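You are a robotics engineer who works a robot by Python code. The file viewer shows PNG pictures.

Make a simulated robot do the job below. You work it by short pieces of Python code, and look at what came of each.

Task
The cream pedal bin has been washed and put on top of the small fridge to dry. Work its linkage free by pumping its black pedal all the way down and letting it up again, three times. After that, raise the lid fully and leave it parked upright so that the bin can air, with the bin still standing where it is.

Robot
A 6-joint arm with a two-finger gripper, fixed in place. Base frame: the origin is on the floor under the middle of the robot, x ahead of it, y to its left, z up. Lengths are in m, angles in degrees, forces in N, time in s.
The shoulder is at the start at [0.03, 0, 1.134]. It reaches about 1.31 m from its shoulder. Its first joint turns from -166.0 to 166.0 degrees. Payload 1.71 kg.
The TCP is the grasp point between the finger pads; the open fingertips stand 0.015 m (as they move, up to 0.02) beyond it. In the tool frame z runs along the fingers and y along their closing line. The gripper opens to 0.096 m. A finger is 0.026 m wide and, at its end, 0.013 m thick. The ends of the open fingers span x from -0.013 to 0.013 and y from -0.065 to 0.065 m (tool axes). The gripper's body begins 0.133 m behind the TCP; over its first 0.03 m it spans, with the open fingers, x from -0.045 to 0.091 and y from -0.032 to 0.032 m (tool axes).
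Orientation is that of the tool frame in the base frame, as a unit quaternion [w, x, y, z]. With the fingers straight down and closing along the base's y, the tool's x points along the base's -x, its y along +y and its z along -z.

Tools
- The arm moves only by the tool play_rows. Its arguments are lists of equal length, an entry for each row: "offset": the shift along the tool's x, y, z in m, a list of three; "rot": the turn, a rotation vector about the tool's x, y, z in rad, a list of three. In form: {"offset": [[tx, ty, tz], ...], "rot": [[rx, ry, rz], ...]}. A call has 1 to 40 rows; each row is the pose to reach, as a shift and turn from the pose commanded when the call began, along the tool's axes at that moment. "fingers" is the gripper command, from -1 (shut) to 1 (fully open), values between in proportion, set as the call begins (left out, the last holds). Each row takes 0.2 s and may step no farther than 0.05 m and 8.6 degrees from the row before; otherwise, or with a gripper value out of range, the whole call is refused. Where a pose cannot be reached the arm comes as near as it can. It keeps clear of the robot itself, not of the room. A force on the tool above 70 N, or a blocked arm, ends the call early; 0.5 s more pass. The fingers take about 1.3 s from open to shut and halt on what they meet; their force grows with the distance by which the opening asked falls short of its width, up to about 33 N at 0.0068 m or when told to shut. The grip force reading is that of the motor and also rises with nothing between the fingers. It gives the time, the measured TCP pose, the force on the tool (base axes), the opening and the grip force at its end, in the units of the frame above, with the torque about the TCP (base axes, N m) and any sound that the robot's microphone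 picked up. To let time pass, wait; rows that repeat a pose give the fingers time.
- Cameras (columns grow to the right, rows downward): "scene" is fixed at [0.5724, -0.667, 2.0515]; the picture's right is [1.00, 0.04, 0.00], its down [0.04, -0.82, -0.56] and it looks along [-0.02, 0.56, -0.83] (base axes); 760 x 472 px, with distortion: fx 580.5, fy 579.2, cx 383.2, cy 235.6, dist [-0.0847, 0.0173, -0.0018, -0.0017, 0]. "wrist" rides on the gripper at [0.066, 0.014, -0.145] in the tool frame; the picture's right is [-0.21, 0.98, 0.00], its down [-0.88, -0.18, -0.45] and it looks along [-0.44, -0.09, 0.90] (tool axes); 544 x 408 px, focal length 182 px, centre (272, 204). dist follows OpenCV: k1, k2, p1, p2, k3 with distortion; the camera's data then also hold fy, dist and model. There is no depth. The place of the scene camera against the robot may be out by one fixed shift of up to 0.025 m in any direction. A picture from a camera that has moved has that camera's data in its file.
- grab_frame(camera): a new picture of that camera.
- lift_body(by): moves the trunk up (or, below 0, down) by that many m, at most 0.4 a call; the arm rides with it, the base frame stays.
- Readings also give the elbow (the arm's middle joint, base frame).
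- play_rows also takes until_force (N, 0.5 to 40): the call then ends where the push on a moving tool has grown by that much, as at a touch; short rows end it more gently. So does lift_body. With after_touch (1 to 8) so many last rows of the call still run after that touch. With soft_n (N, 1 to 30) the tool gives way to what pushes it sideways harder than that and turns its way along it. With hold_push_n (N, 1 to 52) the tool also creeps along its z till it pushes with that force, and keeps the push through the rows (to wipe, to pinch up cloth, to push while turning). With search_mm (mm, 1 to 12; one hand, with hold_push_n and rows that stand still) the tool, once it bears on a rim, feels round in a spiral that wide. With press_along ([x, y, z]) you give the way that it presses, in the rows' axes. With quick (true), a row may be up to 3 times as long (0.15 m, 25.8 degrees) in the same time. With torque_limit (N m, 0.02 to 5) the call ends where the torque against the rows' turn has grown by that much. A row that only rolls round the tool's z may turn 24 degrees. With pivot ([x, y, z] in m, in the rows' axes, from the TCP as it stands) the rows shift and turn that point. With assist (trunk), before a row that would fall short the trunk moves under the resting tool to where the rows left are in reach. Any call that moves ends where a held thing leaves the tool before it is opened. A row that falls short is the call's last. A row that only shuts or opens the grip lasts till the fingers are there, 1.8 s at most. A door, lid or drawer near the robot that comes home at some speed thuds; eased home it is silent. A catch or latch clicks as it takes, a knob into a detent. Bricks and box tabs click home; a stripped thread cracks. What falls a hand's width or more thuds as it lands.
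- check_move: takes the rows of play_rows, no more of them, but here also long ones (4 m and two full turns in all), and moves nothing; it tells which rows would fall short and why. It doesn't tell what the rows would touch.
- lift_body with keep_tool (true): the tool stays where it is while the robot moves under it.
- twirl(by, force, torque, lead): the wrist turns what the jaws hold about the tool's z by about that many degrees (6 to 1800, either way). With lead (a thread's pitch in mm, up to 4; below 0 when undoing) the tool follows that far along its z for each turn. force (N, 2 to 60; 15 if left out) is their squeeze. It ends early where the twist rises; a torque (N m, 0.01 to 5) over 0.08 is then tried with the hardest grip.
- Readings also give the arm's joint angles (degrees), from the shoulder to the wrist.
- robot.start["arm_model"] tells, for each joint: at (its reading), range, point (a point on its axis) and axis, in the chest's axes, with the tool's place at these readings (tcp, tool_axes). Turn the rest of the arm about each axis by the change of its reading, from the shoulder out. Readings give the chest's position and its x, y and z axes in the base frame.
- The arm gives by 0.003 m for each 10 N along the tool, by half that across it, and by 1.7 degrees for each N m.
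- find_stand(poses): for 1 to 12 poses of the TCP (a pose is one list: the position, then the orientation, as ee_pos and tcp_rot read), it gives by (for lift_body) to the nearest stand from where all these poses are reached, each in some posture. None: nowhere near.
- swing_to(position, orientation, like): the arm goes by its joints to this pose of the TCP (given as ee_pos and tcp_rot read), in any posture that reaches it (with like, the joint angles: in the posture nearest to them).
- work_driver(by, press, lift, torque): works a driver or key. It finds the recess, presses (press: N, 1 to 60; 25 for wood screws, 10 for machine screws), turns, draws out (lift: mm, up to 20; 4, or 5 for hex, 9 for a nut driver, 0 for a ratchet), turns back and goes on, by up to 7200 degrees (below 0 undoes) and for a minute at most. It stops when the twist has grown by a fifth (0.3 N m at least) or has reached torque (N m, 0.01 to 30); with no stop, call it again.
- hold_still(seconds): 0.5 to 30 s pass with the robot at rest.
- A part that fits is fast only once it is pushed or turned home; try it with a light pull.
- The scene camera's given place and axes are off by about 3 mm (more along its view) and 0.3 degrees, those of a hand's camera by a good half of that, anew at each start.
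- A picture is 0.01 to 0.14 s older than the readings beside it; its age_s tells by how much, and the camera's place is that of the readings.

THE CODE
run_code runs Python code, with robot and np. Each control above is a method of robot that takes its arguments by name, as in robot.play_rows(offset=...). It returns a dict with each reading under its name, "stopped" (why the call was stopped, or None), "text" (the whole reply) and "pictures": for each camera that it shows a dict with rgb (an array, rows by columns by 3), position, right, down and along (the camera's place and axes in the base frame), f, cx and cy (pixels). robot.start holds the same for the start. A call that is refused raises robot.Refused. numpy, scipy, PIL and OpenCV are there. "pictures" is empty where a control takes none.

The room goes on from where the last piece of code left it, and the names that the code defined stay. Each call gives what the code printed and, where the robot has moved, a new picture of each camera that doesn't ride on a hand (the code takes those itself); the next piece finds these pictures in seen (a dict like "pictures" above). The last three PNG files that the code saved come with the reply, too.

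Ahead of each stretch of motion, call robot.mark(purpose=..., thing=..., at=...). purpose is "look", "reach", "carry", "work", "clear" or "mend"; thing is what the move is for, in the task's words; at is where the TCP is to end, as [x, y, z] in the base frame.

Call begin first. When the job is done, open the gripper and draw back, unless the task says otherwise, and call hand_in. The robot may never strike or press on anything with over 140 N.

Request:
begin()

```text
The code runs in /workdir/runs/start0.
time: 0.0
ee_pos: [0.5374, 0.0612, 1.6255]
tcp_rot: [-0.001, 0.0, 1.0, 0.0]
wrist_force: [-0.4, 0.5, -0.3]
moment: [0.01, 0.0, 0.03]
grip_width: 0.0961
grasp_force: 0.1
joint angles: [-7.2, -0.4, 0.0, 56.8, -0.1, 89.2, 7.2]
elbow: [0.0269, 0.0005, 1.6344]
trunk travel left (down, up): [-0.301, 0.089]
chest position: [0.0175, 0.0008, 1.1332]
chest axes: [[0.9999, 0.0, -0.0156], [0.0, 1.0, 0.0], [0.0156, 0.0, 0.9999]]
at 0 s; pictures: scene
```

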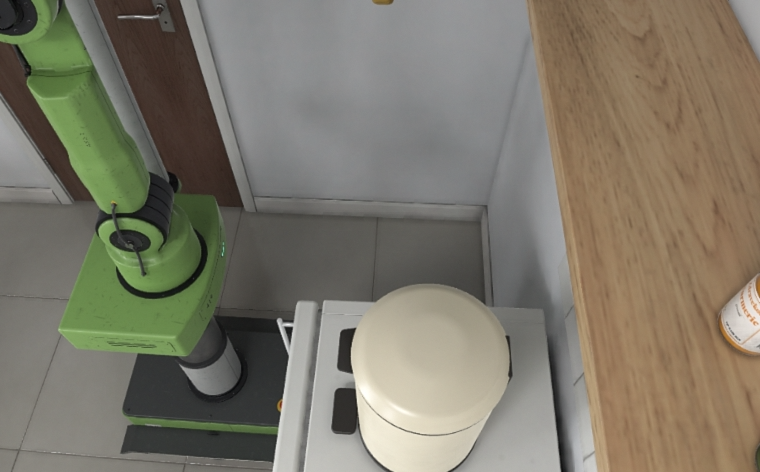

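```python
from PIL import Image
import json
print({k:v for k,v in robot.start.items() if k!='pictures'})
def save(p,name,scale=2,box=None):
    im=Image.fromarray(p['rgb'])
    if box: im=im.crop(box)
    im=im.resize((int(im.width*scale),int(im.height*scale)),Image.LANCZOS); im.save(name)
s0=robot.grab_frame(camera='scene')['pictures']['scene']
w0=robot.grab_frame(camera='wrist')['pictures']['wrist']
for p in (s0,w0): print({k:v for k,v in p.items() if k!='rgb'})
save(s0,'s0.png',2); save(w0,'w0.png',2); save(s0,'s0c.png',4,(260,260,580,472))
```

```text
{'stopped': None, 'text': 'time: 0.0\nee_pos: [0.5374, 0.0612, 1.6255]\ntcp_rot: [-0.001, 0.0, 1.0, 0.0]\nwrist_force: [-0.4, 0.5, -0.3]\nmoment: [0.01, 0.0, 0.03]\ngrip_width: 0.0961\ngrasp_force: 0.1\njoint angles: [-7.2, -0.4, 0.0, 56.8, -0.1, 89.2, 7.2]\nelbow: [0.0269, 0.0005, 1.6344]\ntrunk travel left (down, up): [-0.301, 0.089]\nchest position: [0.0175, 0.0008, 1.1332]\nchest axes: [[0.9999, 0.0, -0.0156], [0.0, 1.0, 0.0], [0.0156, 0.0, 0.9999]]', 'time': 0.0, 'ee_pos': [0.5374, 0.0612, 1.6255], 'tcp_rot': [-0.001, 0.0, 1.0, 0.0], 'wrist_force': [-0.4, 0.5, -0.3], 'moment': [0.01, 0.0, 0.03], 'grip_width': 0.0961, 'grasp_force': 0.1, 'joint angles': [-7.2, -0.4, 0.0, 56.8, -0.1, 89.2, 7.2], 'elbow': [0.0269, 0.0005, 1.6344], 'trunk travel left (down, up)': [-0.301, 0.089], 'chest position': [0.0175, 0.0008, 1.1332], 'chest axes': [[0.9999, 0.0, -0.0156], [0.0, 1.0, 0.0], [0.0156, 0.0, 0.9999]], 'arm_model': {'at': [-7.22, -0.36, 0.0, 56.82, -0.09, 89.17, 7.22], 'range': [[-164.0, 164.0], [-52.0, 84.0], [0.0, 0.0], [28.0, 167.0], [-164.0, 164.0], [-115.0, 115.0], [-172.0, 172.0]], 'point': [[0.0151, 0.0, -0.1774], [0.0123, 0.0, 0.0006], [0.009, -0.0002, 0.1503], [0.0013, -0.0004, 0.4997], [0.38, 0.048, 0.7578],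 [0.4792, 0.0606, 0.7594], [0.4811, 0.0606, 0.6944]], 'axis': [[0.0156, 0.0, -0.9999], [0.0, 0.0, 0.0], [0.0, 0.0, 0.0], [0.0, 0.0, 0.0], [0.992, 0.1257, 0.0155], [-0.1257, 0.9921, -0.0035], [0.0301, 0.0003, -0.9996]], 'slides': [False, False, False, False, False, False, False], 'tcp': [0.4868, 0.0607, 0.5075], 'tool_axes': [[-0.9996, 0.0, -0.0301], [0.0, 1.0, 0.0003], [0.0301, 0.0003, -0.9996]]}}
{'position': array([ 0.5724, -0.667 ,  2.0515]), 'right': array([0.9991, 0.043 , 0.    ]), 'down': array([ 0.0355, -0.8247, -0.5645]), 'along': array([-0.0243,  0.564 , -0.8254]), 'f': 580.5, 'cx': 383.2, 'cy': 235.6, 'fy': 579.2, 'dist': array([-0.0847,  0.0173, -0.0018, -0.0017,  0.    ]), 'model': 'radial', 'age_s': 0.02}
{'position': array([0.4721, 0.0737, 1.7701]), 'right': array([0.205 , 0.9788, 0.0012]), 'down': array([ 0.8772, -0.1843,  0.4434]), 'along': array([ 0.4342, -0.0899, -0.8963]), 'f': 181.7, 'cx': 272.0, 'cy': 204.0, 'age_s': 0.037}
at 0 s; pictures: s0.png, w0.png, s0c.png
```

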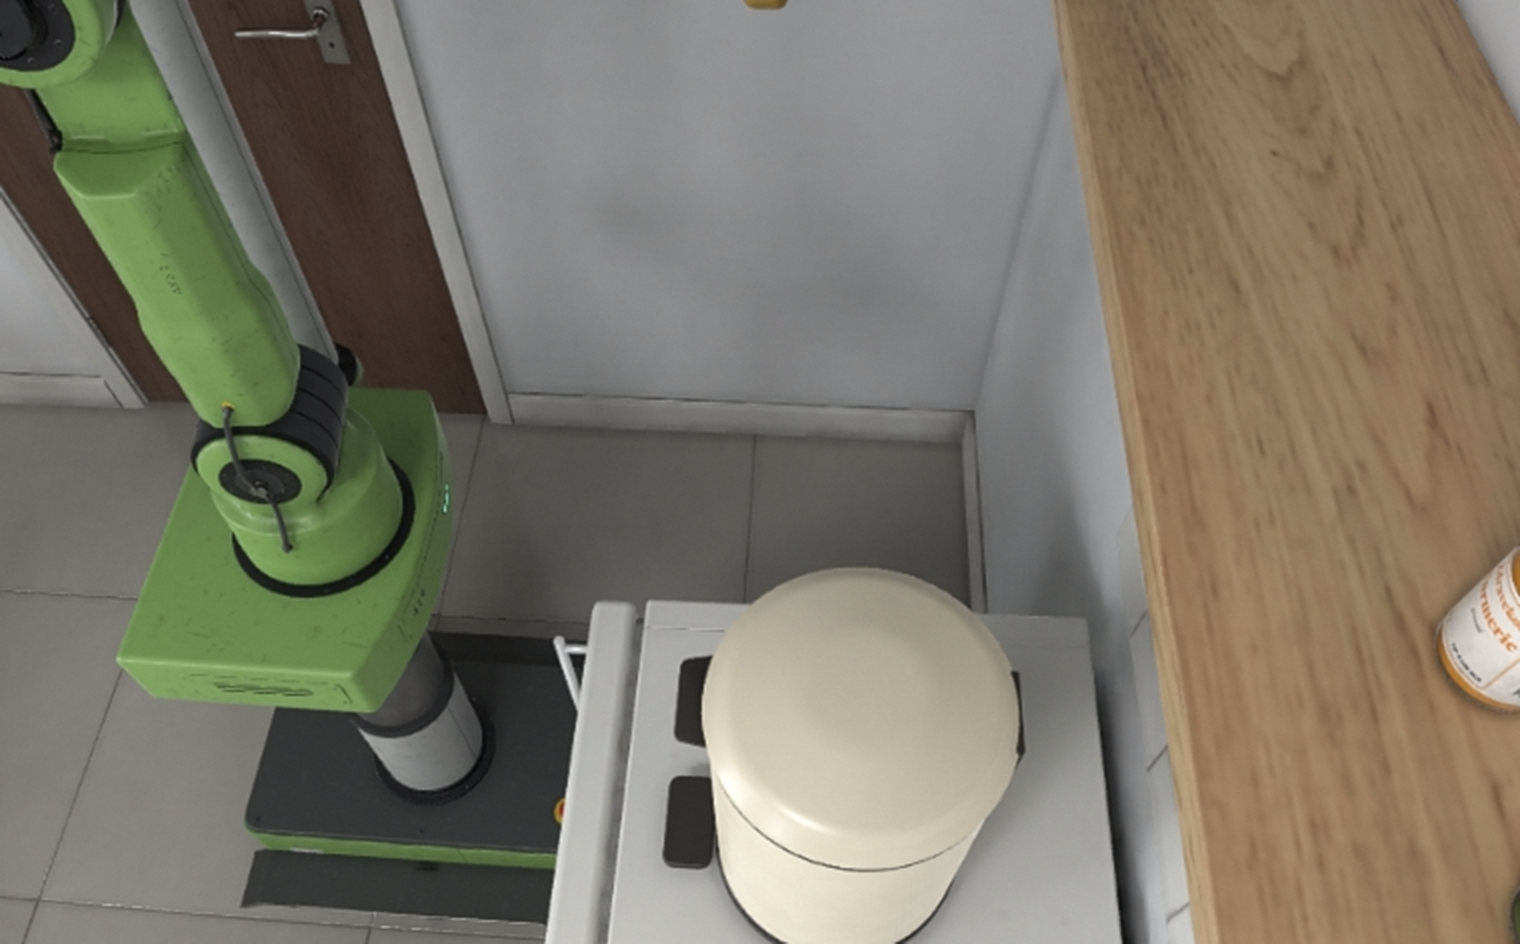

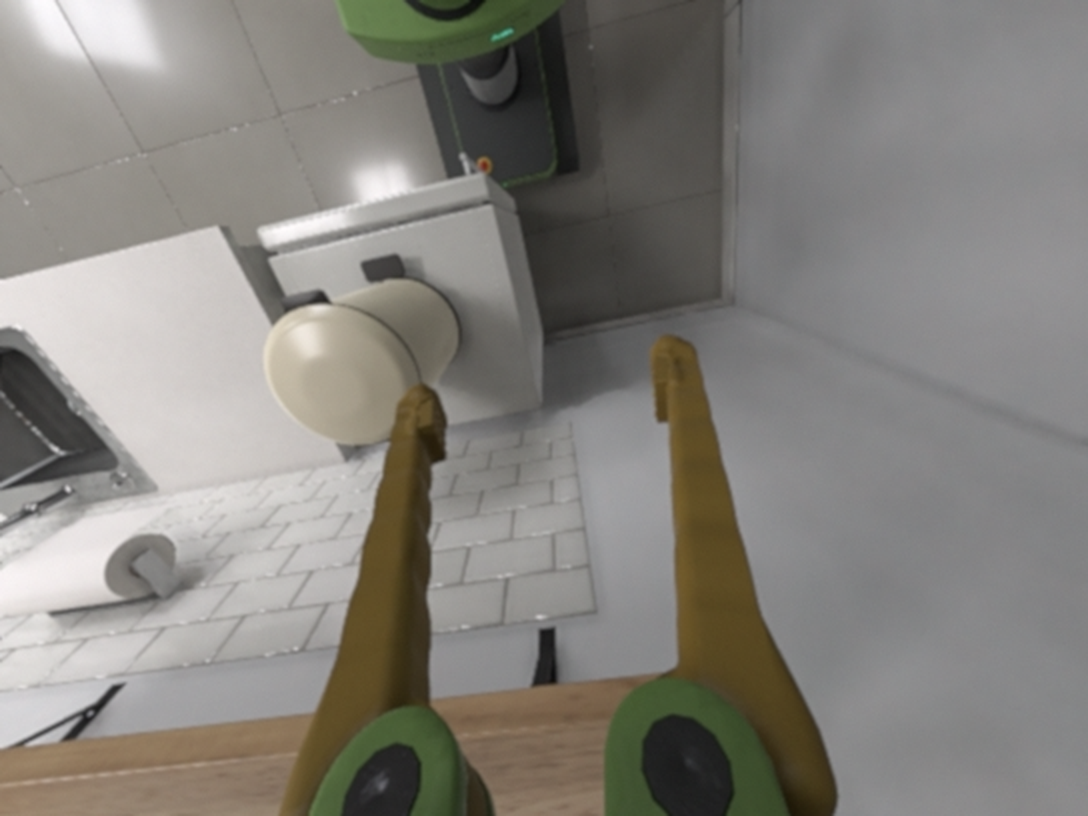

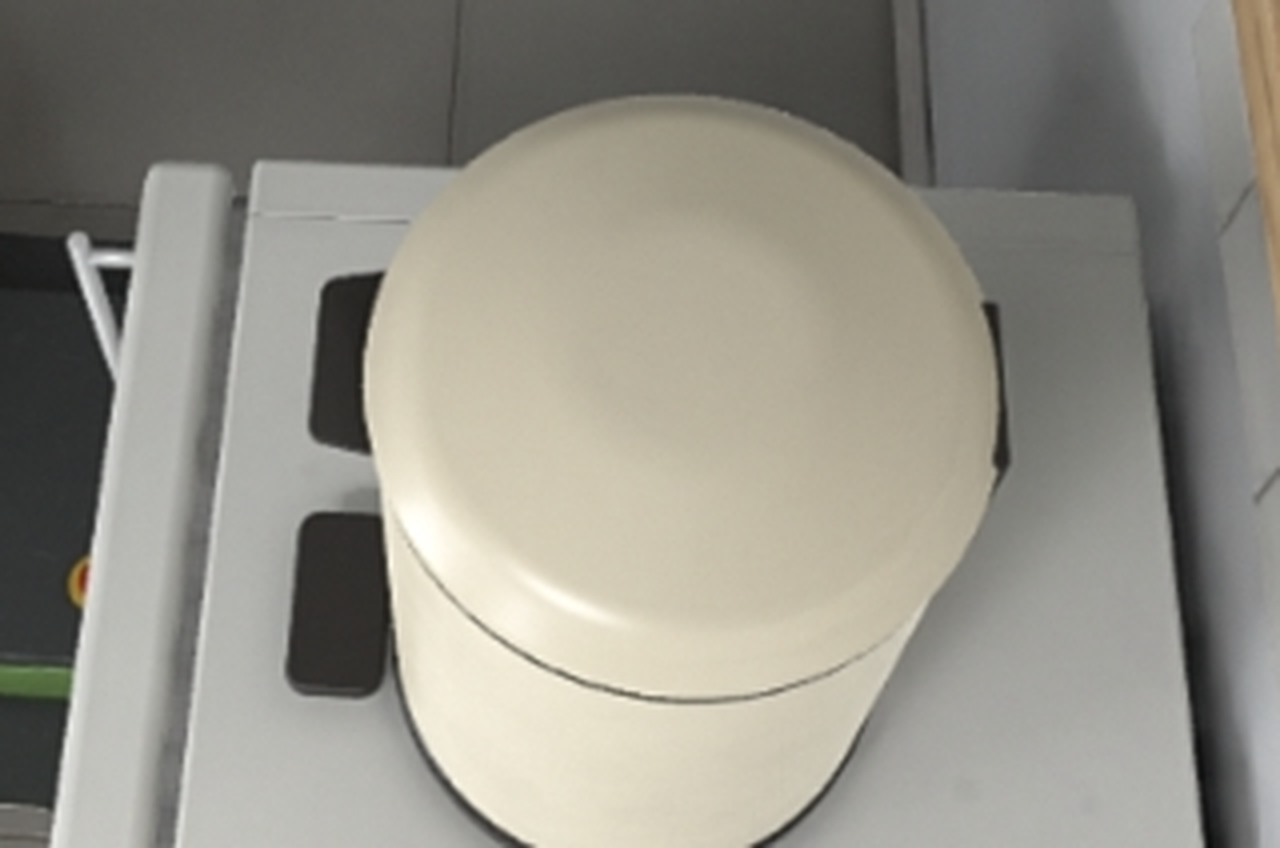

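```python
import cv2
from scipy.spatial.transform import Rotation as Rot
def ray(p,u,v):
    K=np.array([[p['f'],0,p['cx']],[0,p.get('fy',p['f']),p['cy']],[0,0,1.]])
    d=np.array(p.get('dist',np.zeros(5)),float)
    x,y=cv2.undistortPoints(np.array([[[u,v]]],float),K,d)[0,0]
    r=x*np.array(p['right'])+y*np.array(p['down'])+np.array(p['along'])
    return np.array(p['position']),r/np.linalg.norm(r)
def proj(p,P):
    P=np.atleast_2d(np.array(P,float))-p['position']
    C=np.stack([P@p['right'],P@p['down'],P@p['along']],1)
    K=np.array([[p['f'],0,p['cx']],[0,p.get('fy',p['f']),p['cy']],[0,0,1.]])
    d=np.array(p.get('dist',np.zeros(5)),float)
    return cv2.projectPoints(C,np.zeros(3),np.zeros(3),K,d)[0][:,0]
def tri(*obs):
    A=np.zeros((3,3));b=np.zeros(3)
    rs=[ray(*o) for o in obs]
    for o,r in rs:
        M=np.eye(3)-np.outer(r,r);A+=M;b+=M@o
    P=np.linalg.solve(A,b)
    return P.round(4),[round(float(np.linalg.norm(np.cross(P-o,r))),4) for o,r in rs]
def atz(p,u,v,z):
    o,r=ray(p,u,v);return o+r*(z-o[2])/r[2]
save(w0,'w0c.png',8,(120,80,280,230))
```

```text
at 0 s; pictures: w0c.png
```

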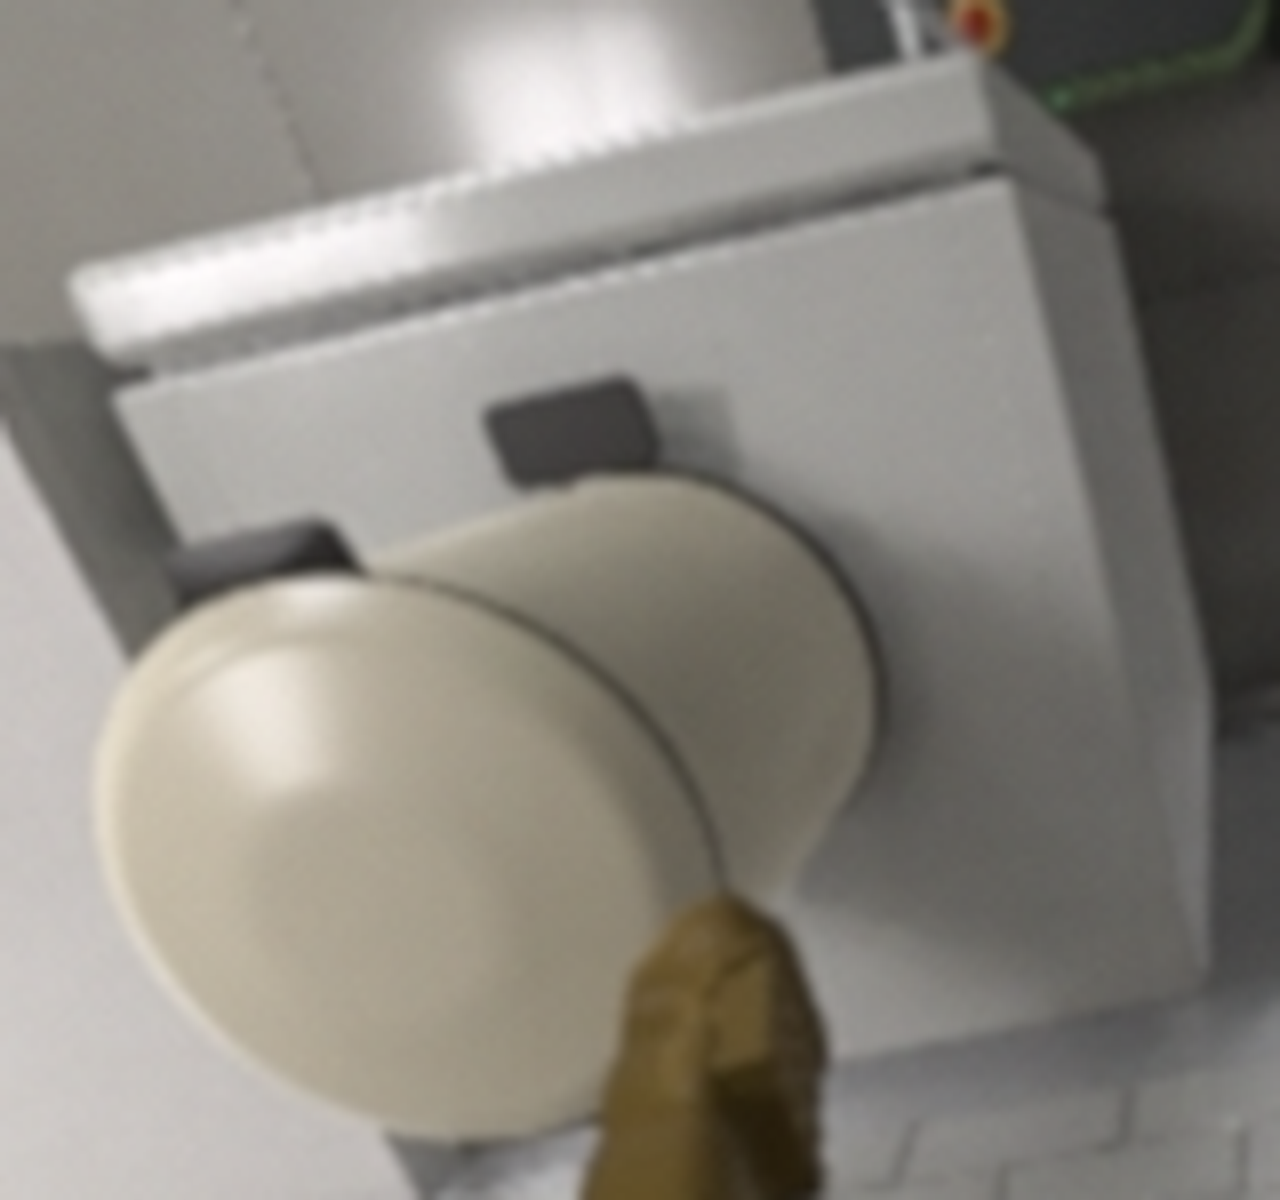

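```python
S=lambda x,y:(s0,260+x/4-0.5,260+y/4-0.5)
W=lambda x,y:(w0,120+x/8-0.5,80+y/8-0.5)
print('fridge corner front +y',tri(S(255,160),W(1010,177)))
print('fridge corner back +y',tri(S(1135,195),W(1205,985)))
print('door corner front +y',tri(S(148,165),W(978,57)))
print('pedal front +y',tri(S(300,512),W(632,373)))
print('pedal front -y',tri(S(283,690),W(478,408)))
print('pedal centre',tri(S(338,600),W(570,432)))
print('tab front +y',tri(S(322,280),W(320,517)))
print('tab front -y',tri(S(308,438),W(160,552)))
print('estop',tri(S(92,582),W(975,22)))
from scipy.optimize import least_squares
def fitc(obs,x0):
    def f(x):
        return [np.linalg.norm(atz(*o,x[2])[:2]-x[:2])-x[3] for o in obs]
    r=least_squares(f,x0);return r.x.round(4),np.round(r.fun,4)
seam=[S(410,548),S(450,600),S(520,655),S(600,690),S(690,703),S(780,690),S(860,657),W(400,580),W(500,607),W(600,675),W(680,775),W(720,870)]
print(fitc(seam,[.6,-.3,1.2,.12]))
base=[S(398,680),S(420,750),S(460,808),S(500,842),S(790,835),S(835,790),S(860,745),W(700,480),W(780,530),W(850,610),W(882,700)]
print(fitc(base,[.6,-.3,.9,.12]))
```

```text
fridge corner front +y (array([ 0.4017, -0.0292,  0.8423]), [0.0022, 0.0022])
fridge corner back +y (array([ 0.9196, -0.0282,  0.8327]), [0.0039, 0.0039])
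door corner front +y (array([ 0.3403, -0.032 ,  0.8359]), [0.0002, 0.0002])
pedal front +y (array([ 0.4529, -0.2574,  0.8854]), [0.0009, 0.0009])
pedal front -y (array([ 0.4523, -0.3499,  0.8845]), [0.001, 0.001])
pedal centre (array([ 0.4755, -0.3033,  0.886 ]), [0.0016, 0.0016])
tab front +y (array([ 0.4841, -0.272 ,  1.2019]), [0.0021, 0.0021])
tab front -y (array([ 0.4838, -0.3383,  1.2003]), [0.0025, 0.0025])
estop (array([ 0.2288, -0.0952,  0.2366]), [0.0015, 0.0015])
(array([ 0.6295, -0.3049,  1.189 ,  0.1258]), array([-0.0014, -0.0009, -0.0006,  0.0001,  0.0005,  0.0003,  0.0009,
        0.0012,  0.0021,  0.0001, -0.0017, -0.0005]))
(array([ 0.6299, -0.3066,  0.8653,  0.1259]), array([-0.0015, -0.0004,  0.0004,  0.0005, -0.0001,  0.0001, -0.0005,
        0.0035, -0.0023, -0.0019,  0.002 ]))
at 0 s; pictures: none, as the robot has not moved
```

```python
def line_xz(obs):
    # lines along y: intersect rays in xz
    A=[];b=[]
    for o in obs:
        p,r=ray(*o);n=np.array([r[2],-r[0]]);n/=np.linalg.norm(n);A.append(n);b.append(n@p[[0,2]])
    return np.linalg.lstsq(np.array(A),np.array(b),rcond=None)[0].round(3)
print('shelf low edge',line_xz([(s0,527,0),(s0,596,470),(w0,0,375),(w0,315,338)]))
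print('shelf top edge',line_xz([(s0,533,0),(s0,609,470),(w0,0,392),(w0,290,361)]))
for z in (1.19,1.2,1.21): print('hinge',atz(*S(998,303),z).round(3),atz(*S(1010,462),z).round(3))
def q2R(q): return Rot.from_quat([q[1],q[2],q[3],q[0]])
def R2q(R):
    q=R.as_quat();return [q[3],q[0],q[1],q[2]]
def tilt(th,yaw=0):
    t=np.radians(th)
    z=np.array([np.sin(t),0,-np.cos(t)]);y=np.array([0,1.,0]);x=np.cross(y,z)
    return Rot.from_euler('z',yaw,degrees=True)*Rot.from_matrix(np.stack([x,y,z],1))
cmd=[np.array(robot.start['ee_pos']),q2R(robot.start['tcp_rot'])]
def rows(poses,base=None):
    p0,R0=base or cmd
    return dict(offset=[R0.inv().apply(np.array(p)-p0).tolist() for p,R in poses],rot=[(R0.inv()*R).as_rotvec().tolist() for p,R in poses])
test=[([.44,-.15,1.3],tilt(18)),([.43,-.304,1.0],tilt(35)),([.47,-.304,.92],tilt(35)),([.47,-.304,.87],tilt(35)),([.44,-.304,1.1],tilt(80)),([.475,-.304,1.16],tilt(90)),([.52,-.304,1.33],tilt(90)),([.76,-.304,1.45],tilt(90))]
print(robot.check_move(**rows(test))['text'])
print(robot.find_stand(poses=[list(p)+R2q(R) for p,R in test])['text'])
for k in (2,4,6): print(robot.check_move(**rows(test[:k])))
```

```text
shelf low edge [0.715 1.648]
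shelf top edge [0.716 1.667]
hinge [ 0.759 -0.266  1.19 ] [ 0.759 -0.333  1.19 ]
hinge [ 0.757 -0.27   1.2  ] [ 0.757 -0.337  1.2  ]
hinge [ 0.755 -0.275  1.21 ] [ 0.755 -0.341  1.21 ]
would fall short: row 3, 4, 5, 6 (row 3: joint 3 at its end (1 is at the shoulder); short by 0.008 m and 0.0 degrees; another posture of the arm reaches the last pose; with assist the robot looks for a place from which the rows are in reach)
by: None
{'stopped': None, 'text': 'every row is in reach', 'every row is in reach': '', 'pictures': {}}
{'stopped': None, 'text': 'would fall short: row 3, 4 (row 3: joint 3 at its end (1 is at the shoulder); short by 0.008 m and 0.0 degrees; the last pose is in reach with the trunk moved by -0.1 m; with assist the robot looks for a place from which the rows are in reach)', 'would fall short': 'row 3, 4 (row 3: joint 3 at its end (1 is at the shoulder); short by 0.008 m and 0.0 degrees; the last pose is in reach with the trunk moved by -0.1 m; with assist the robot looks for a place from which the rows are in reach)', 'pictures': {}}
{'stopped': None, 'text': 'would fall short: row 3, 4, 5, 6 (row 3: joint 3 at its end (1 is at the shoulder); short by 0.008 m and 0.0 degrees; another posture of the arm reaches the last pose; with assist the robot looks for a place from which the rows are in reach)', 'would fall short': 'row 3, 4, 5, 6 (row 3: joint 3 at its end (1 is at the shoulder); short by 0.008 m and 0.0 degrees; another posture of the arm reaches the last pose; with assist the robot looks for a place from which the rows are in reach)', 'pictures': {}}
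at 0 s; pictures: scene
```

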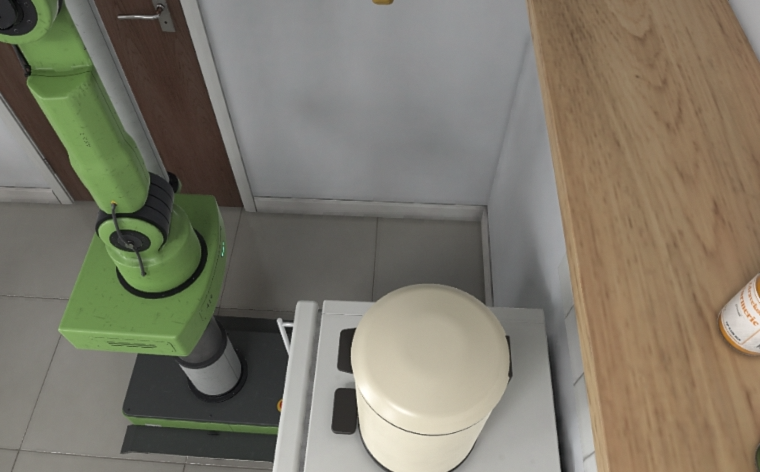

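```python
print(proj(s0,[[.03,0,1.134],[.027,0,1.634],[.5374,.0612+.056,1.6105]]))
def fs(poses): return robot.find_stand(poses=[list(p)+R2q(R) for p,R in poses])['text']
for th in (20,25,30,35):
    for yaw in (0,20,40):
        print('pedal',th,yaw,fs([([.47,-.304,.93],tilt(th,yaw)),([.47,-.304,.865],tilt(th,yaw))]))
for th in (60,70,80,90):
    for yaw in (0,15,30,45,60):
        print('tab',th,yaw,fs([([.475,-.304,1.17],tilt(th,yaw))]),fs([([.48,-.304,1.25],tilt(th,yaw))]),fs([([.52,-.304,1.34],tilt(th,yaw))]),fs([([.76,-.304,1.45],tilt(th,yaw))]))
```

```text
[[127.01012218 209.80840636]
 [ -6.60475239 -16.14144156]
 [382.07736115 -45.87449139]]
pedal 20 0 by: -0.1
pedal 20 20 by: 0.0
pedal 20 40 by: 0.0
pedal 25 0 by: -0.1
pedal 25 20 by: -0.1
pedal 25 40 by: 0.0
pedal 30 0 by: -0.1
pedal 30 20 by: -0.1
pedal 30 40 by: 0.0
pedal 35 0 by: -0.1
pedal 35 20 by: -0.1
pedal 35 40 by: -0.1
tab 60 0 by: 0.0 by: None by: None by: 0.0
tab 60 15 by: 0.0 by: 0.0 by: 0.0 by: 0.0
tab 60 30 by: 0.0 by: 0.0 by: 0.0 by: 0.0
tab 60 45 by: 0.0 by: 0.0 by: 0.0 by: 0.0
tab 60 60 by: 0.0 by: 0.0 by: 0.0 by: 0.0
tab 70 0 by: 0.0 by: 0.0 by: None by: 0.0
tab 70 15 by: 0.0 by: 0.0 by: 0.0 by: 0.0
tab 70 30 by: 0.0 by: 0.0 by: 0.0 by: 0.0
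tab 70 45 by: 0.0 by: 0.0 by: 0.0 by: 0.0
tab 70 60 by: 0.0 by: 0.0 by: 0.0 by: 0.0
tab 80 0 by: 0.0 by: 0.0 by: 0.0 by: 0.0
tab 80 15 by: 0.0 by: 0.0 by: 0.0 by: 0.0
tab 80 30 by: 0.0 by: 0.0 by: 0.0 by: 0.0
tab 80 45 by: 0.0 by: 0.0 by: 0.0 by: 0.0
tab 80 60 by: None by: None by: 0.0 by: 0.0
tab 90 0 by: 0.0 by: 0.0 by: 0.0 by: 0.0
tab 90 15 by: 0.0 by: 0.0 by: 0.0 by: 0.0
tab 90 30 by: 0.0 by: 0.0 by: 0.0 by: 0.0
tab 90 45 by: 0.0 by: 0.0 by: 0.0 by: 0.0
tab 90 60 by: None by: None by: 0.0 by: 0.0
at 0 s; pictures: scene
```

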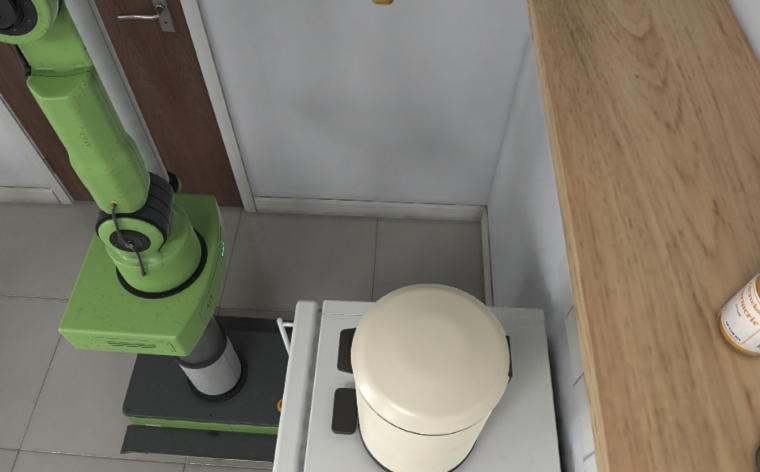

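```python
def ok(poses): 
    t=robot.check_move(**rows(poses))['text'];return t
d=np.array([np.cos(-.6),np.sin(-.6),0])
for zw in (1.0,1.1,1.2,1.3,1.4,1.5,1.6):
    out=[]
    for r in (.5,.45,.42,.39,.36,.33,.30):
        p=np.array([.03,0,zw])+r*d+tilt(60,-34).apply([0,0,.252])
        t=ok([(np.array([.03,0,zw])+.55*d+tilt(60,-34).apply([0,0,.252]),tilt(60,-34)),(p,tilt(60,-34))])
        if 'every' not in t: out=(r,t[:130]);break
    print(zw,out)
```

```text
1.0 (0.5, 'would fall short: row 1, 2 (row 1: joint 3 at its end (1 is at the shoulder); short by 0.054 m and 5.0 degrees; the last pose is i')
1.1 (0.45, 'would fall short: row 2 (row 2: joint 3 at its end (1 is at the shoulder); short by 0.029 m and 0.0 degrees; the last pose is in r')
1.2 []
1.3 []
1.4 []
1.5 []
1.6 []
at 0 s; pictures: scene
```

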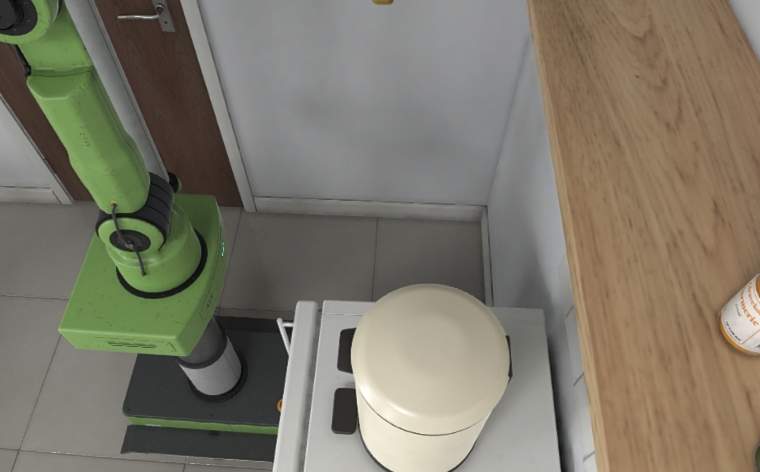

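```python
H=np.array([.757,-.305,1.195])
def arc(phi,rho=.265,below=0.0):
    a=np.radians(phi);u=np.array([-np.cos(a),0,np.sin(a)]);n=np.array([np.sin(a),0,np.cos(a)])
    return H+rho*u-below*n
for dz in (.1,.15,.2):
  for th,yaw in ((90,0),(80,0),(70,0),(90,-20),(80,-20),(90,-35),(80,-35),(70,-35),(80,20)):
    path=[([.44,-.15,1.3],tilt(18)),([.43,-.304,1.0],tilt(30)),([.47,-.304,.92],tilt(30)),([.47,-.304,.865],tilt(30)),([.45,-.304,1.0],tilt((30+th)/2,yaw/2)),([.45,-.304,1.12],tilt(th,yaw))]+[(arc(f,below=.02),tilt(th,yaw)) for f in (0,15,30,45,60,75,90,105)]
    print(dz,th,yaw,ok([(np.array(p)+[0,0,dz],R) for p,R in path])[:150])
```

```text
0.1 90 0 would fall short: row 9, 10, 11, 12, 13 (row 9: the arm would meet the robot's body; short by 0.049 m and 0.0 degrees; another posture of the arm reac
0.1 80 0 would fall short: row 8, 9, 10, 11, 12, 13, 14 (row 8: the arm would meet the robot's body; short by 0.026 m and 0.0 degrees; another posture of the a
0.1 70 0 would fall short: row 8, 9, 10, 11, 12, 13, 14 (row 8: the arm would meet the robot's body; short by 0.062 m and 0.0 degrees; another posture of the a
0.1 90 -20 every row is in reach
0.1 80 -20 would fall short: row 7, 8, 9, 10, 11, 12, 13 (row 7: the arm would meet the robot's body; short by 0.061 m and 0.0 degrees; another posture of the ar
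0.1 90 -35 every row is in reach
0.1 80 -35 every row is in reach
0.1 70 -35 every row is in reach
0.1 80 20 every row is in reach
0.15 90 0 would fall short: row 8, 9, 10, 11, 12, 13, 14 (row 8: the arm would meet the robot's body; short by 0.035 m and 0.0 degrees; another posture of the a
0.15 80 0 would fall short: row 7, 8, 9, 10, 11, 12, 13, 14 (row 7: the arm would meet the robot's body; short by 0.022 m and 0.0 degrees; another posture of th
0.15 70 0 would fall short: row 6, 7, 8, 9, 10, 11, 12, 13, 14 (row 6: the arm would meet the robot's body; short by 0.031 m and 5.0 degrees; another posture of
0.15 90 -20 would fall short: row 6, 7, 8, 9, 10, 11, 12, 13, 14 (row 6: the arm would meet the robot's body; short by 0.053 m and 14.0 degrees; another posture o
0.15 80 -20 would fall short: row 6, 7, 8, 9, 10, 11, 12, 13, 14 (row 6: the arm would meet the robot's body; short by 0.089 m and 19.0 degrees; another posture o
0.15 90 -35 every row is in reach
0.15 80 -35 every row is in reach
0.15 70 -35 every row is in reach
0.15 80 20 every row is in reach
0.2 90 0 would fall short: row 7, 8, 9, 10, 11, 12, 13, 14 (row 7: the arm would meet the robot's body; short by 0.04 m and 0.0 degrees; another posture of the
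0.2 80 0 would fall short: row 6, 7, 8, 9, 10, 11, 12, 13, 14 (row 6: the arm would meet the robot's body; short by 0.093 m and 20.0 degrees; another posture o
0.2 70 0 would fall short: row 6, 7, 8, 9, 10, 11, 12, 13, 14 (row 6: the arm would meet the robot's body; short by 0.112 m and 18.0 degrees; another posture o
0.2 90 -20 would fall short: row 5, 6, 7, 8, 9, 10, 11, 12, 13, 14 (row 5: the arm would meet the robot's body; short by 0.016 m and 4.0 degrees; another posture
0.2 80 -20 would fall short: row 5, 6, 7, 8, 9, 10, 11, 12, 13, 14 (row 5: the arm would meet the robot's body; short by 0.019 m and 4.0 degrees; another posture
0.2 90 -35 would fall short: row 5, 6, 7, 8 (row 5: the arm would meet the robot's body; short by 0.025 m and 6.0 degrees; another posture of the arm reaches the
0.2 80 -35 every row is in reach
0.2 70 -35 every row is in reach
0.2 80 20 every row is in reach
at 0 s; pictures: scene
```

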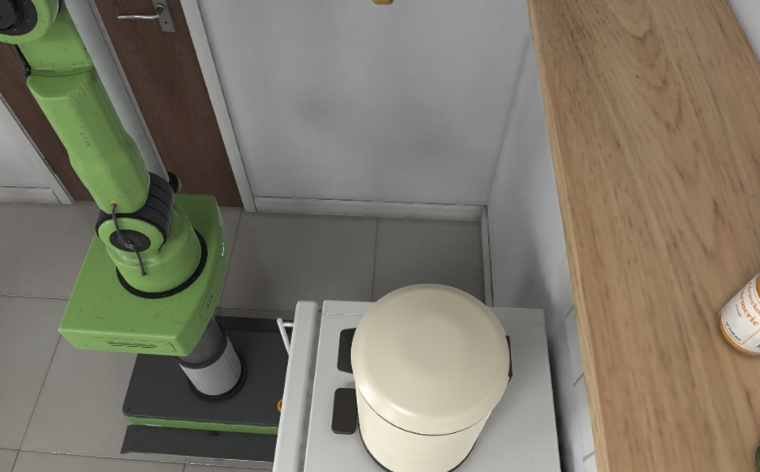

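```python
from scipy.interpolate import PchipInterpolator, CubicSpline
def path(keys,step=.04,dstep=6,ease=True):
    K=np.array(keys,float) # x,y,z,tilt,yaw
    seg=np.maximum(np.linalg.norm(np.diff(K[:,:3],axis=0),axis=1)/step,np.linalg.norm(np.diff(K[:,3:],axis=0),axis=1)/dstep)
    s=np.r_[0,np.cumsum(seg)];f=PchipInterpolator(s,K)
    n=int(np.ceil(s[-1]))+(2 if ease else 0)
    w=np.ones(n)
    if ease and n>=4: w[[0,-1]]=.35;w[[1,-2]]=.75
    t=np.cumsum(w)/w.sum()*s[-1]
    return [(k[:3],tilt(k[3],k[4])) for k in f(t)]
def show(r):
    print({k:r.get(k) for k in ('time','stopped','ee_pos','tcp_rot','wrist_force','moment','grip_width','joint angles')},[l for l in r['text'].split('\n') if 'sound' in l or 'hear' in l])
def go(poses,**kw):
    r=robot.play_rows(**rows(poses),**kw)
    if r['stopped']: cmd[:]=[np.array(r['ee_pos']),q2R(r['tcp_rot'])]
    else: cmd[:]=[np.array(poses[-1][0],float),poses[-1][1]]
    show(r);return r
dz=.12
A=path([[.5374,.0612,1.5055,0,0],[.455,-.18,1.37,12,0],[.425,-.285,1.22,22,0]])
B=path([[.425,-.285,1.22,22,0],[.425,-.304,1.06,30,0],[.452,-.304,.955,33,0]])
C=path([[.452,-.304,.955,33,0],[.47,-.304,.865,33,0]])
D=path([[.47,-.304,.92,33,0],[.44,-.31,1.03,60,14],[.445,-.315,1.15,90,22]])
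E=[(arc(f,below=.02),tilt(90,22)) for f in (0,15,30,45,60,75,90,105)]
up=lambda P:[(np.array(p)+[0,0,dz],R) for p,R in P]
print(len(A),len(B),len(D))
print(ok(up(A+B+C)));print(ok(up(A[::3]+B[::3]+D+E)))
```

```text
14 9 13
every row is in reach
every row is in reach
at 0 s; pictures: scene
```

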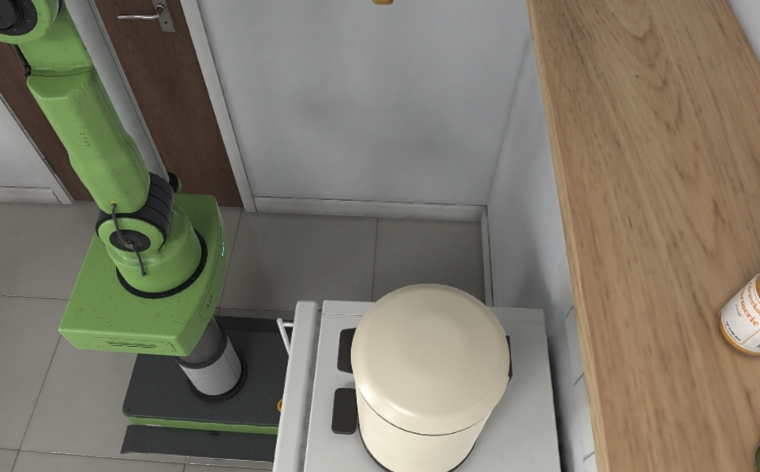

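```python
robot.mark(purpose='reach',thing='black pedal of the cream pedal bin',at=[.468,-.304,.93])
r=robot.lift_body(by=-.12);show(r)
cmd[:]=[np.array(r['ee_pos']),q2R(r['tcp_rot'])]
A=path([list(cmd[0])+[0,0],[.45,-.18,1.37,12,0],[.415,-.285,1.2,23,0]])
r=go(A,fingers=-1)
print(r['text'])
w1=robot.grab_frame(camera='wrist')['pictures']['wrist'];s1=robot.grab_frame(camera='scene')['pictures']['scene']
save(w1,'w1.png',2.5);save(s1,'s1.png',2)
```

```text
{'time': 2.0, 'stopped': None, 'ee_pos': [0.5377, 0.0594, 1.5051], 'tcp_rot': [-0.001, 0.0, 1.0, 0.0], 'wrist_force': [-0.3, 0.2, 0.3], 'moment': [-0.04, -0.04, 0.03], 'grip_width': 0.0961, 'joint angles': [-7.1, -0.2, 0.0, 56.9, -0.1, 89.2, 7.1]} []
{'time': 6.1, 'stopped': None, 'ee_pos': [0.4118, -0.2848, 1.2001], 'tcp_rot': [0.199, -0.002, 0.98, -0.001], 'wrist_force': [-0.5, -0.1, 0.3], 'moment': [-0.01, -0.02, 0.0], 'grip_width': 0.0, 'joint angles': [47.3, -20.1, 0.0, 95.7, 17.9, 74.1, -50.0]} []
time: 6.1
ee_pos: [0.4118, -0.2848, 1.2001]
tcp_rot: [0.199, -0.002, 0.98, -0.001]
wrist_force: [-0.5, -0.1, 0.3]
moment: [-0.01, -0.02, 0.0]
grip_width: 0.0
grasp_force: 30.8
joint angles: [47.3, -20.1, 0.0, 95.7, 17.9, 74.1, -50.0]
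elbow: [-0.0871, 0.1245, 1.4793]
joints allow a turn about the tool's z of: [220.0, -120.0]
trunk travel left (down, up): [-0.181, 0.209]
chest position: [0.0157, 0.0002, 1.0138]
chest axes: [[0.9999, 0.0, -0.0155], [0.0, 1.0, 0.0001], [0.0155, -0.0001, 0.9999]]
at 6 s; pictures: scene, w1.png, s1.png
```

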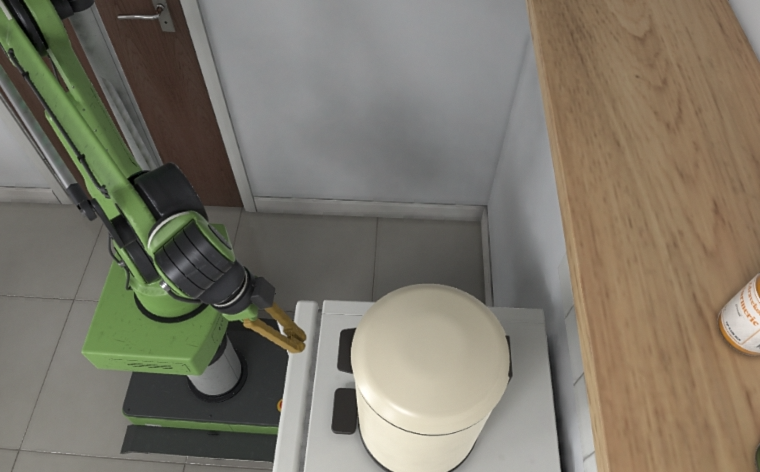

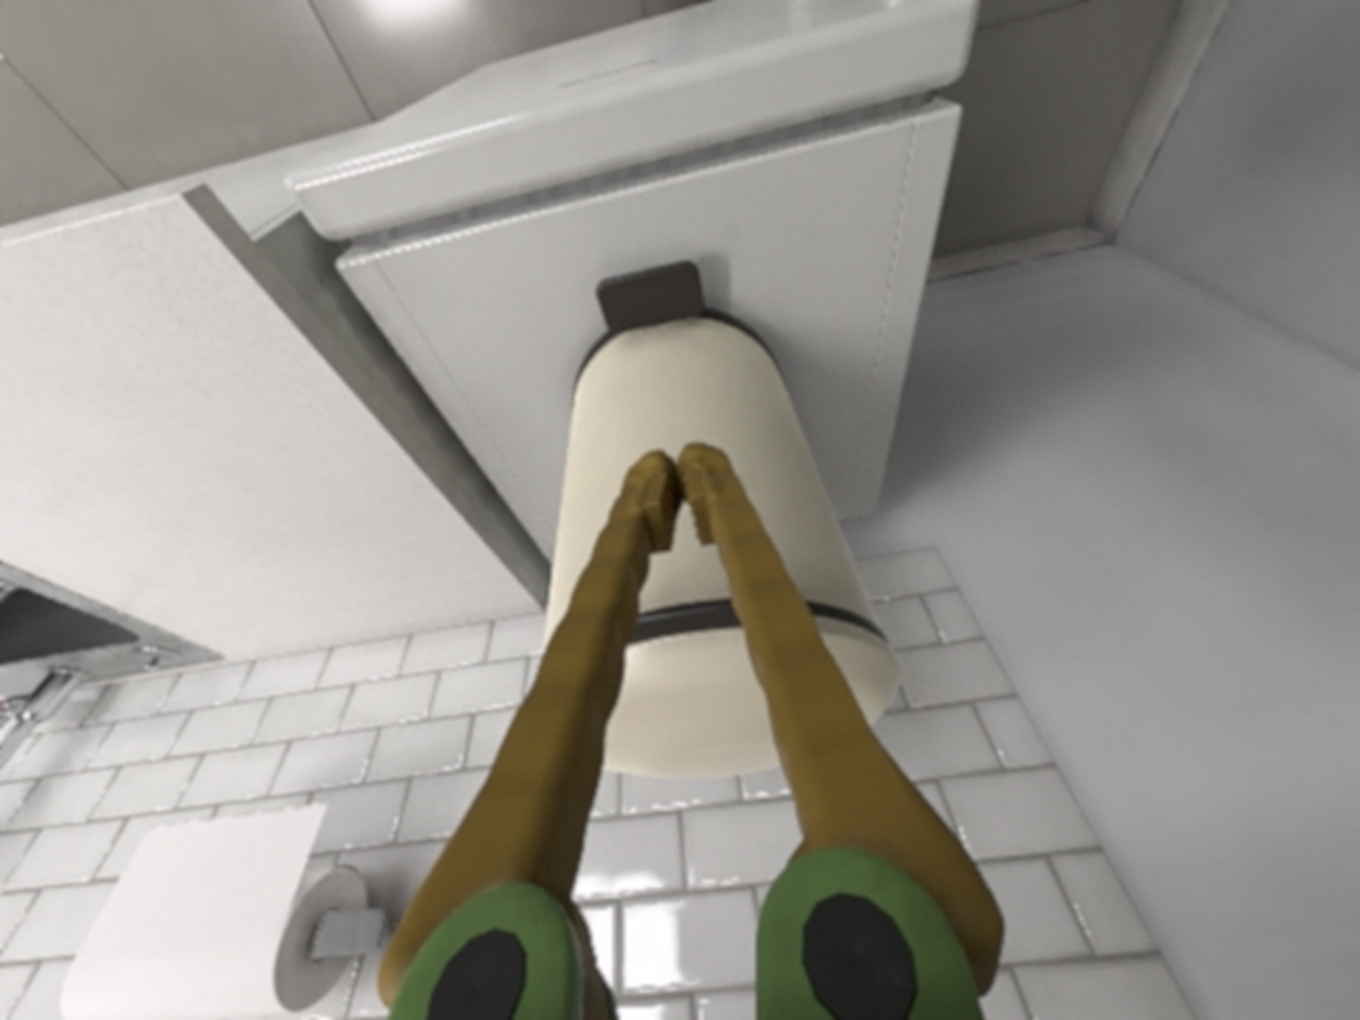

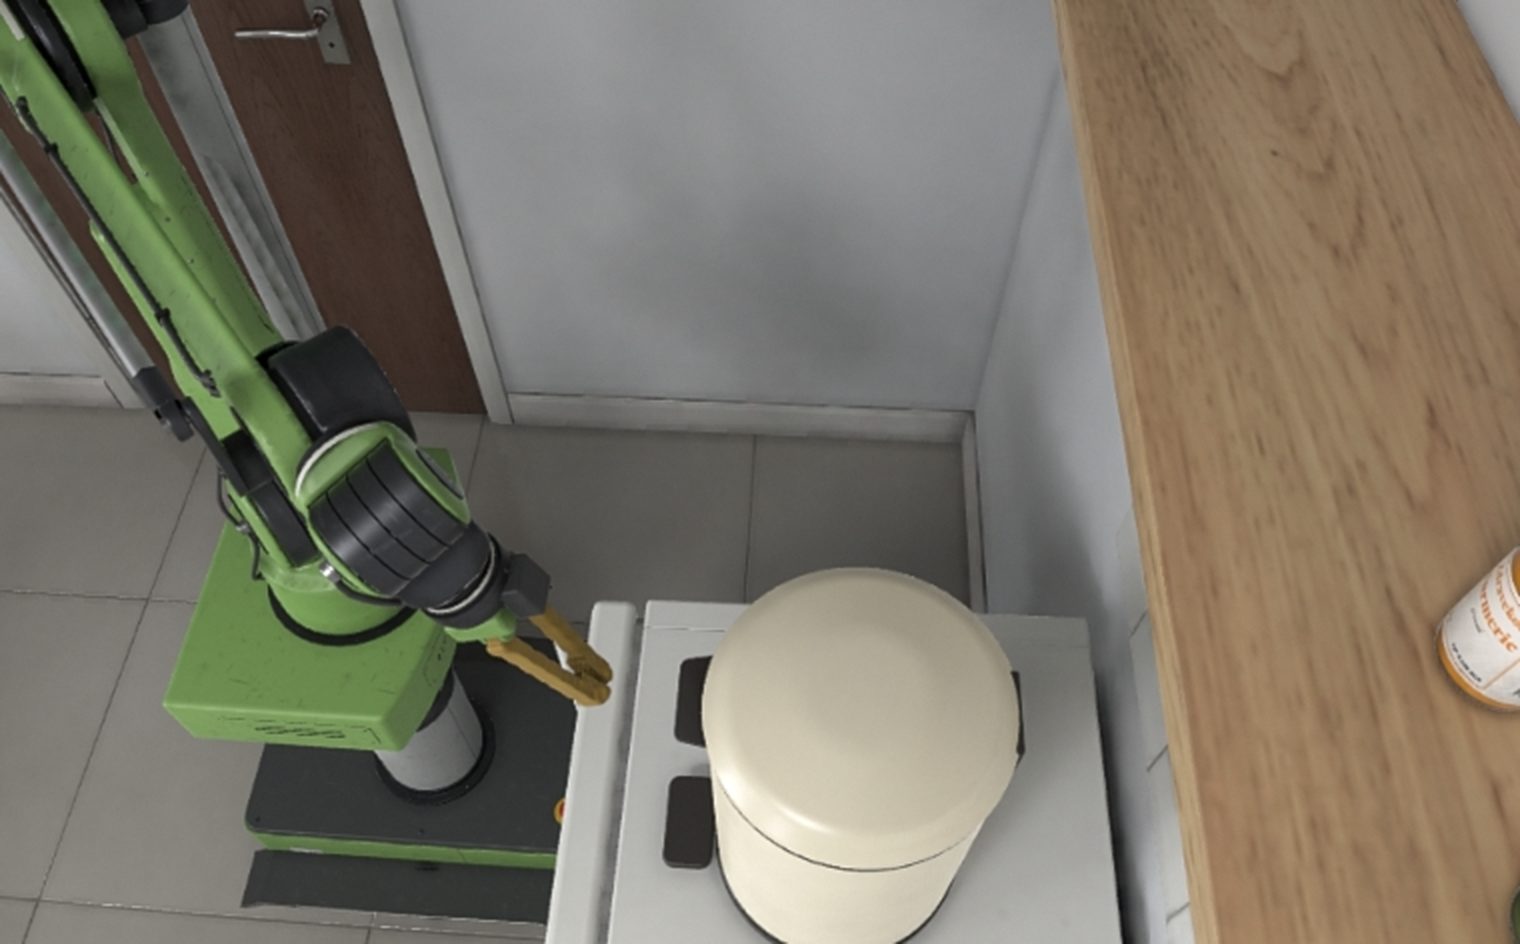

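```python
W1=lambda x,y:(w1,x/2.5-.5,y/2.5-.5)
print('fridge corner',tri(S(255,160),W(1010,177),W1(960,105)),tri(W(1010,177),W1(960,105)))
print('pedal front +y',tri(S(300,512),W(632,373),W1(696,260)))
print('pedal front -y',tri(S(283,690),W(478,408),W1(595,284)))
tcp=np.array(r['ee_pos']);Rt=q2R(r['tcp_rot'])
print(proj(s1,[tcp,tcp+Rt.apply([0,0,.02])])*2+1)
print(proj(w1,[[.484,-.305,1.2],[.484,-.305,1.19],[.504,-.305,1.2],[.504,-.305,1.189],tcp,tcp+Rt.apply([0,0,.02])])*2.5+1.25)
save(w1,'w1c.png',7,(200,160,380,320))
save(s1,'s1c.png',7,(230,270,390,400))
```

```text
fridge corner (array([ 0.4017, -0.0287,  0.8451]), [0.003, 0.002, 0.0021]) (array([ 0.4002, -0.0287,  0.8496]), [0.0001, 0.0001])
pedal front +y (array([ 0.4531, -0.2561,  0.8868]), [0.0017, 0.0014, 0.0024])
pedal front -y (array([ 0.453 , -0.3481,  0.8857]), [0.002, 0.002, 0.0032])
[[586.82259048 671.77286993]
 [599.3284836  681.72079887]]
[[666.34307086 606.13590544]
 [665.17798948 588.04796145]
 [674.64451532 624.98511951]
 [673.19540064 605.82157674]
 [679.02215316 498.92555817]
 [679.20631665 477.62203988]]
at 6 s; pictures: w1c.png, s1c.png
```

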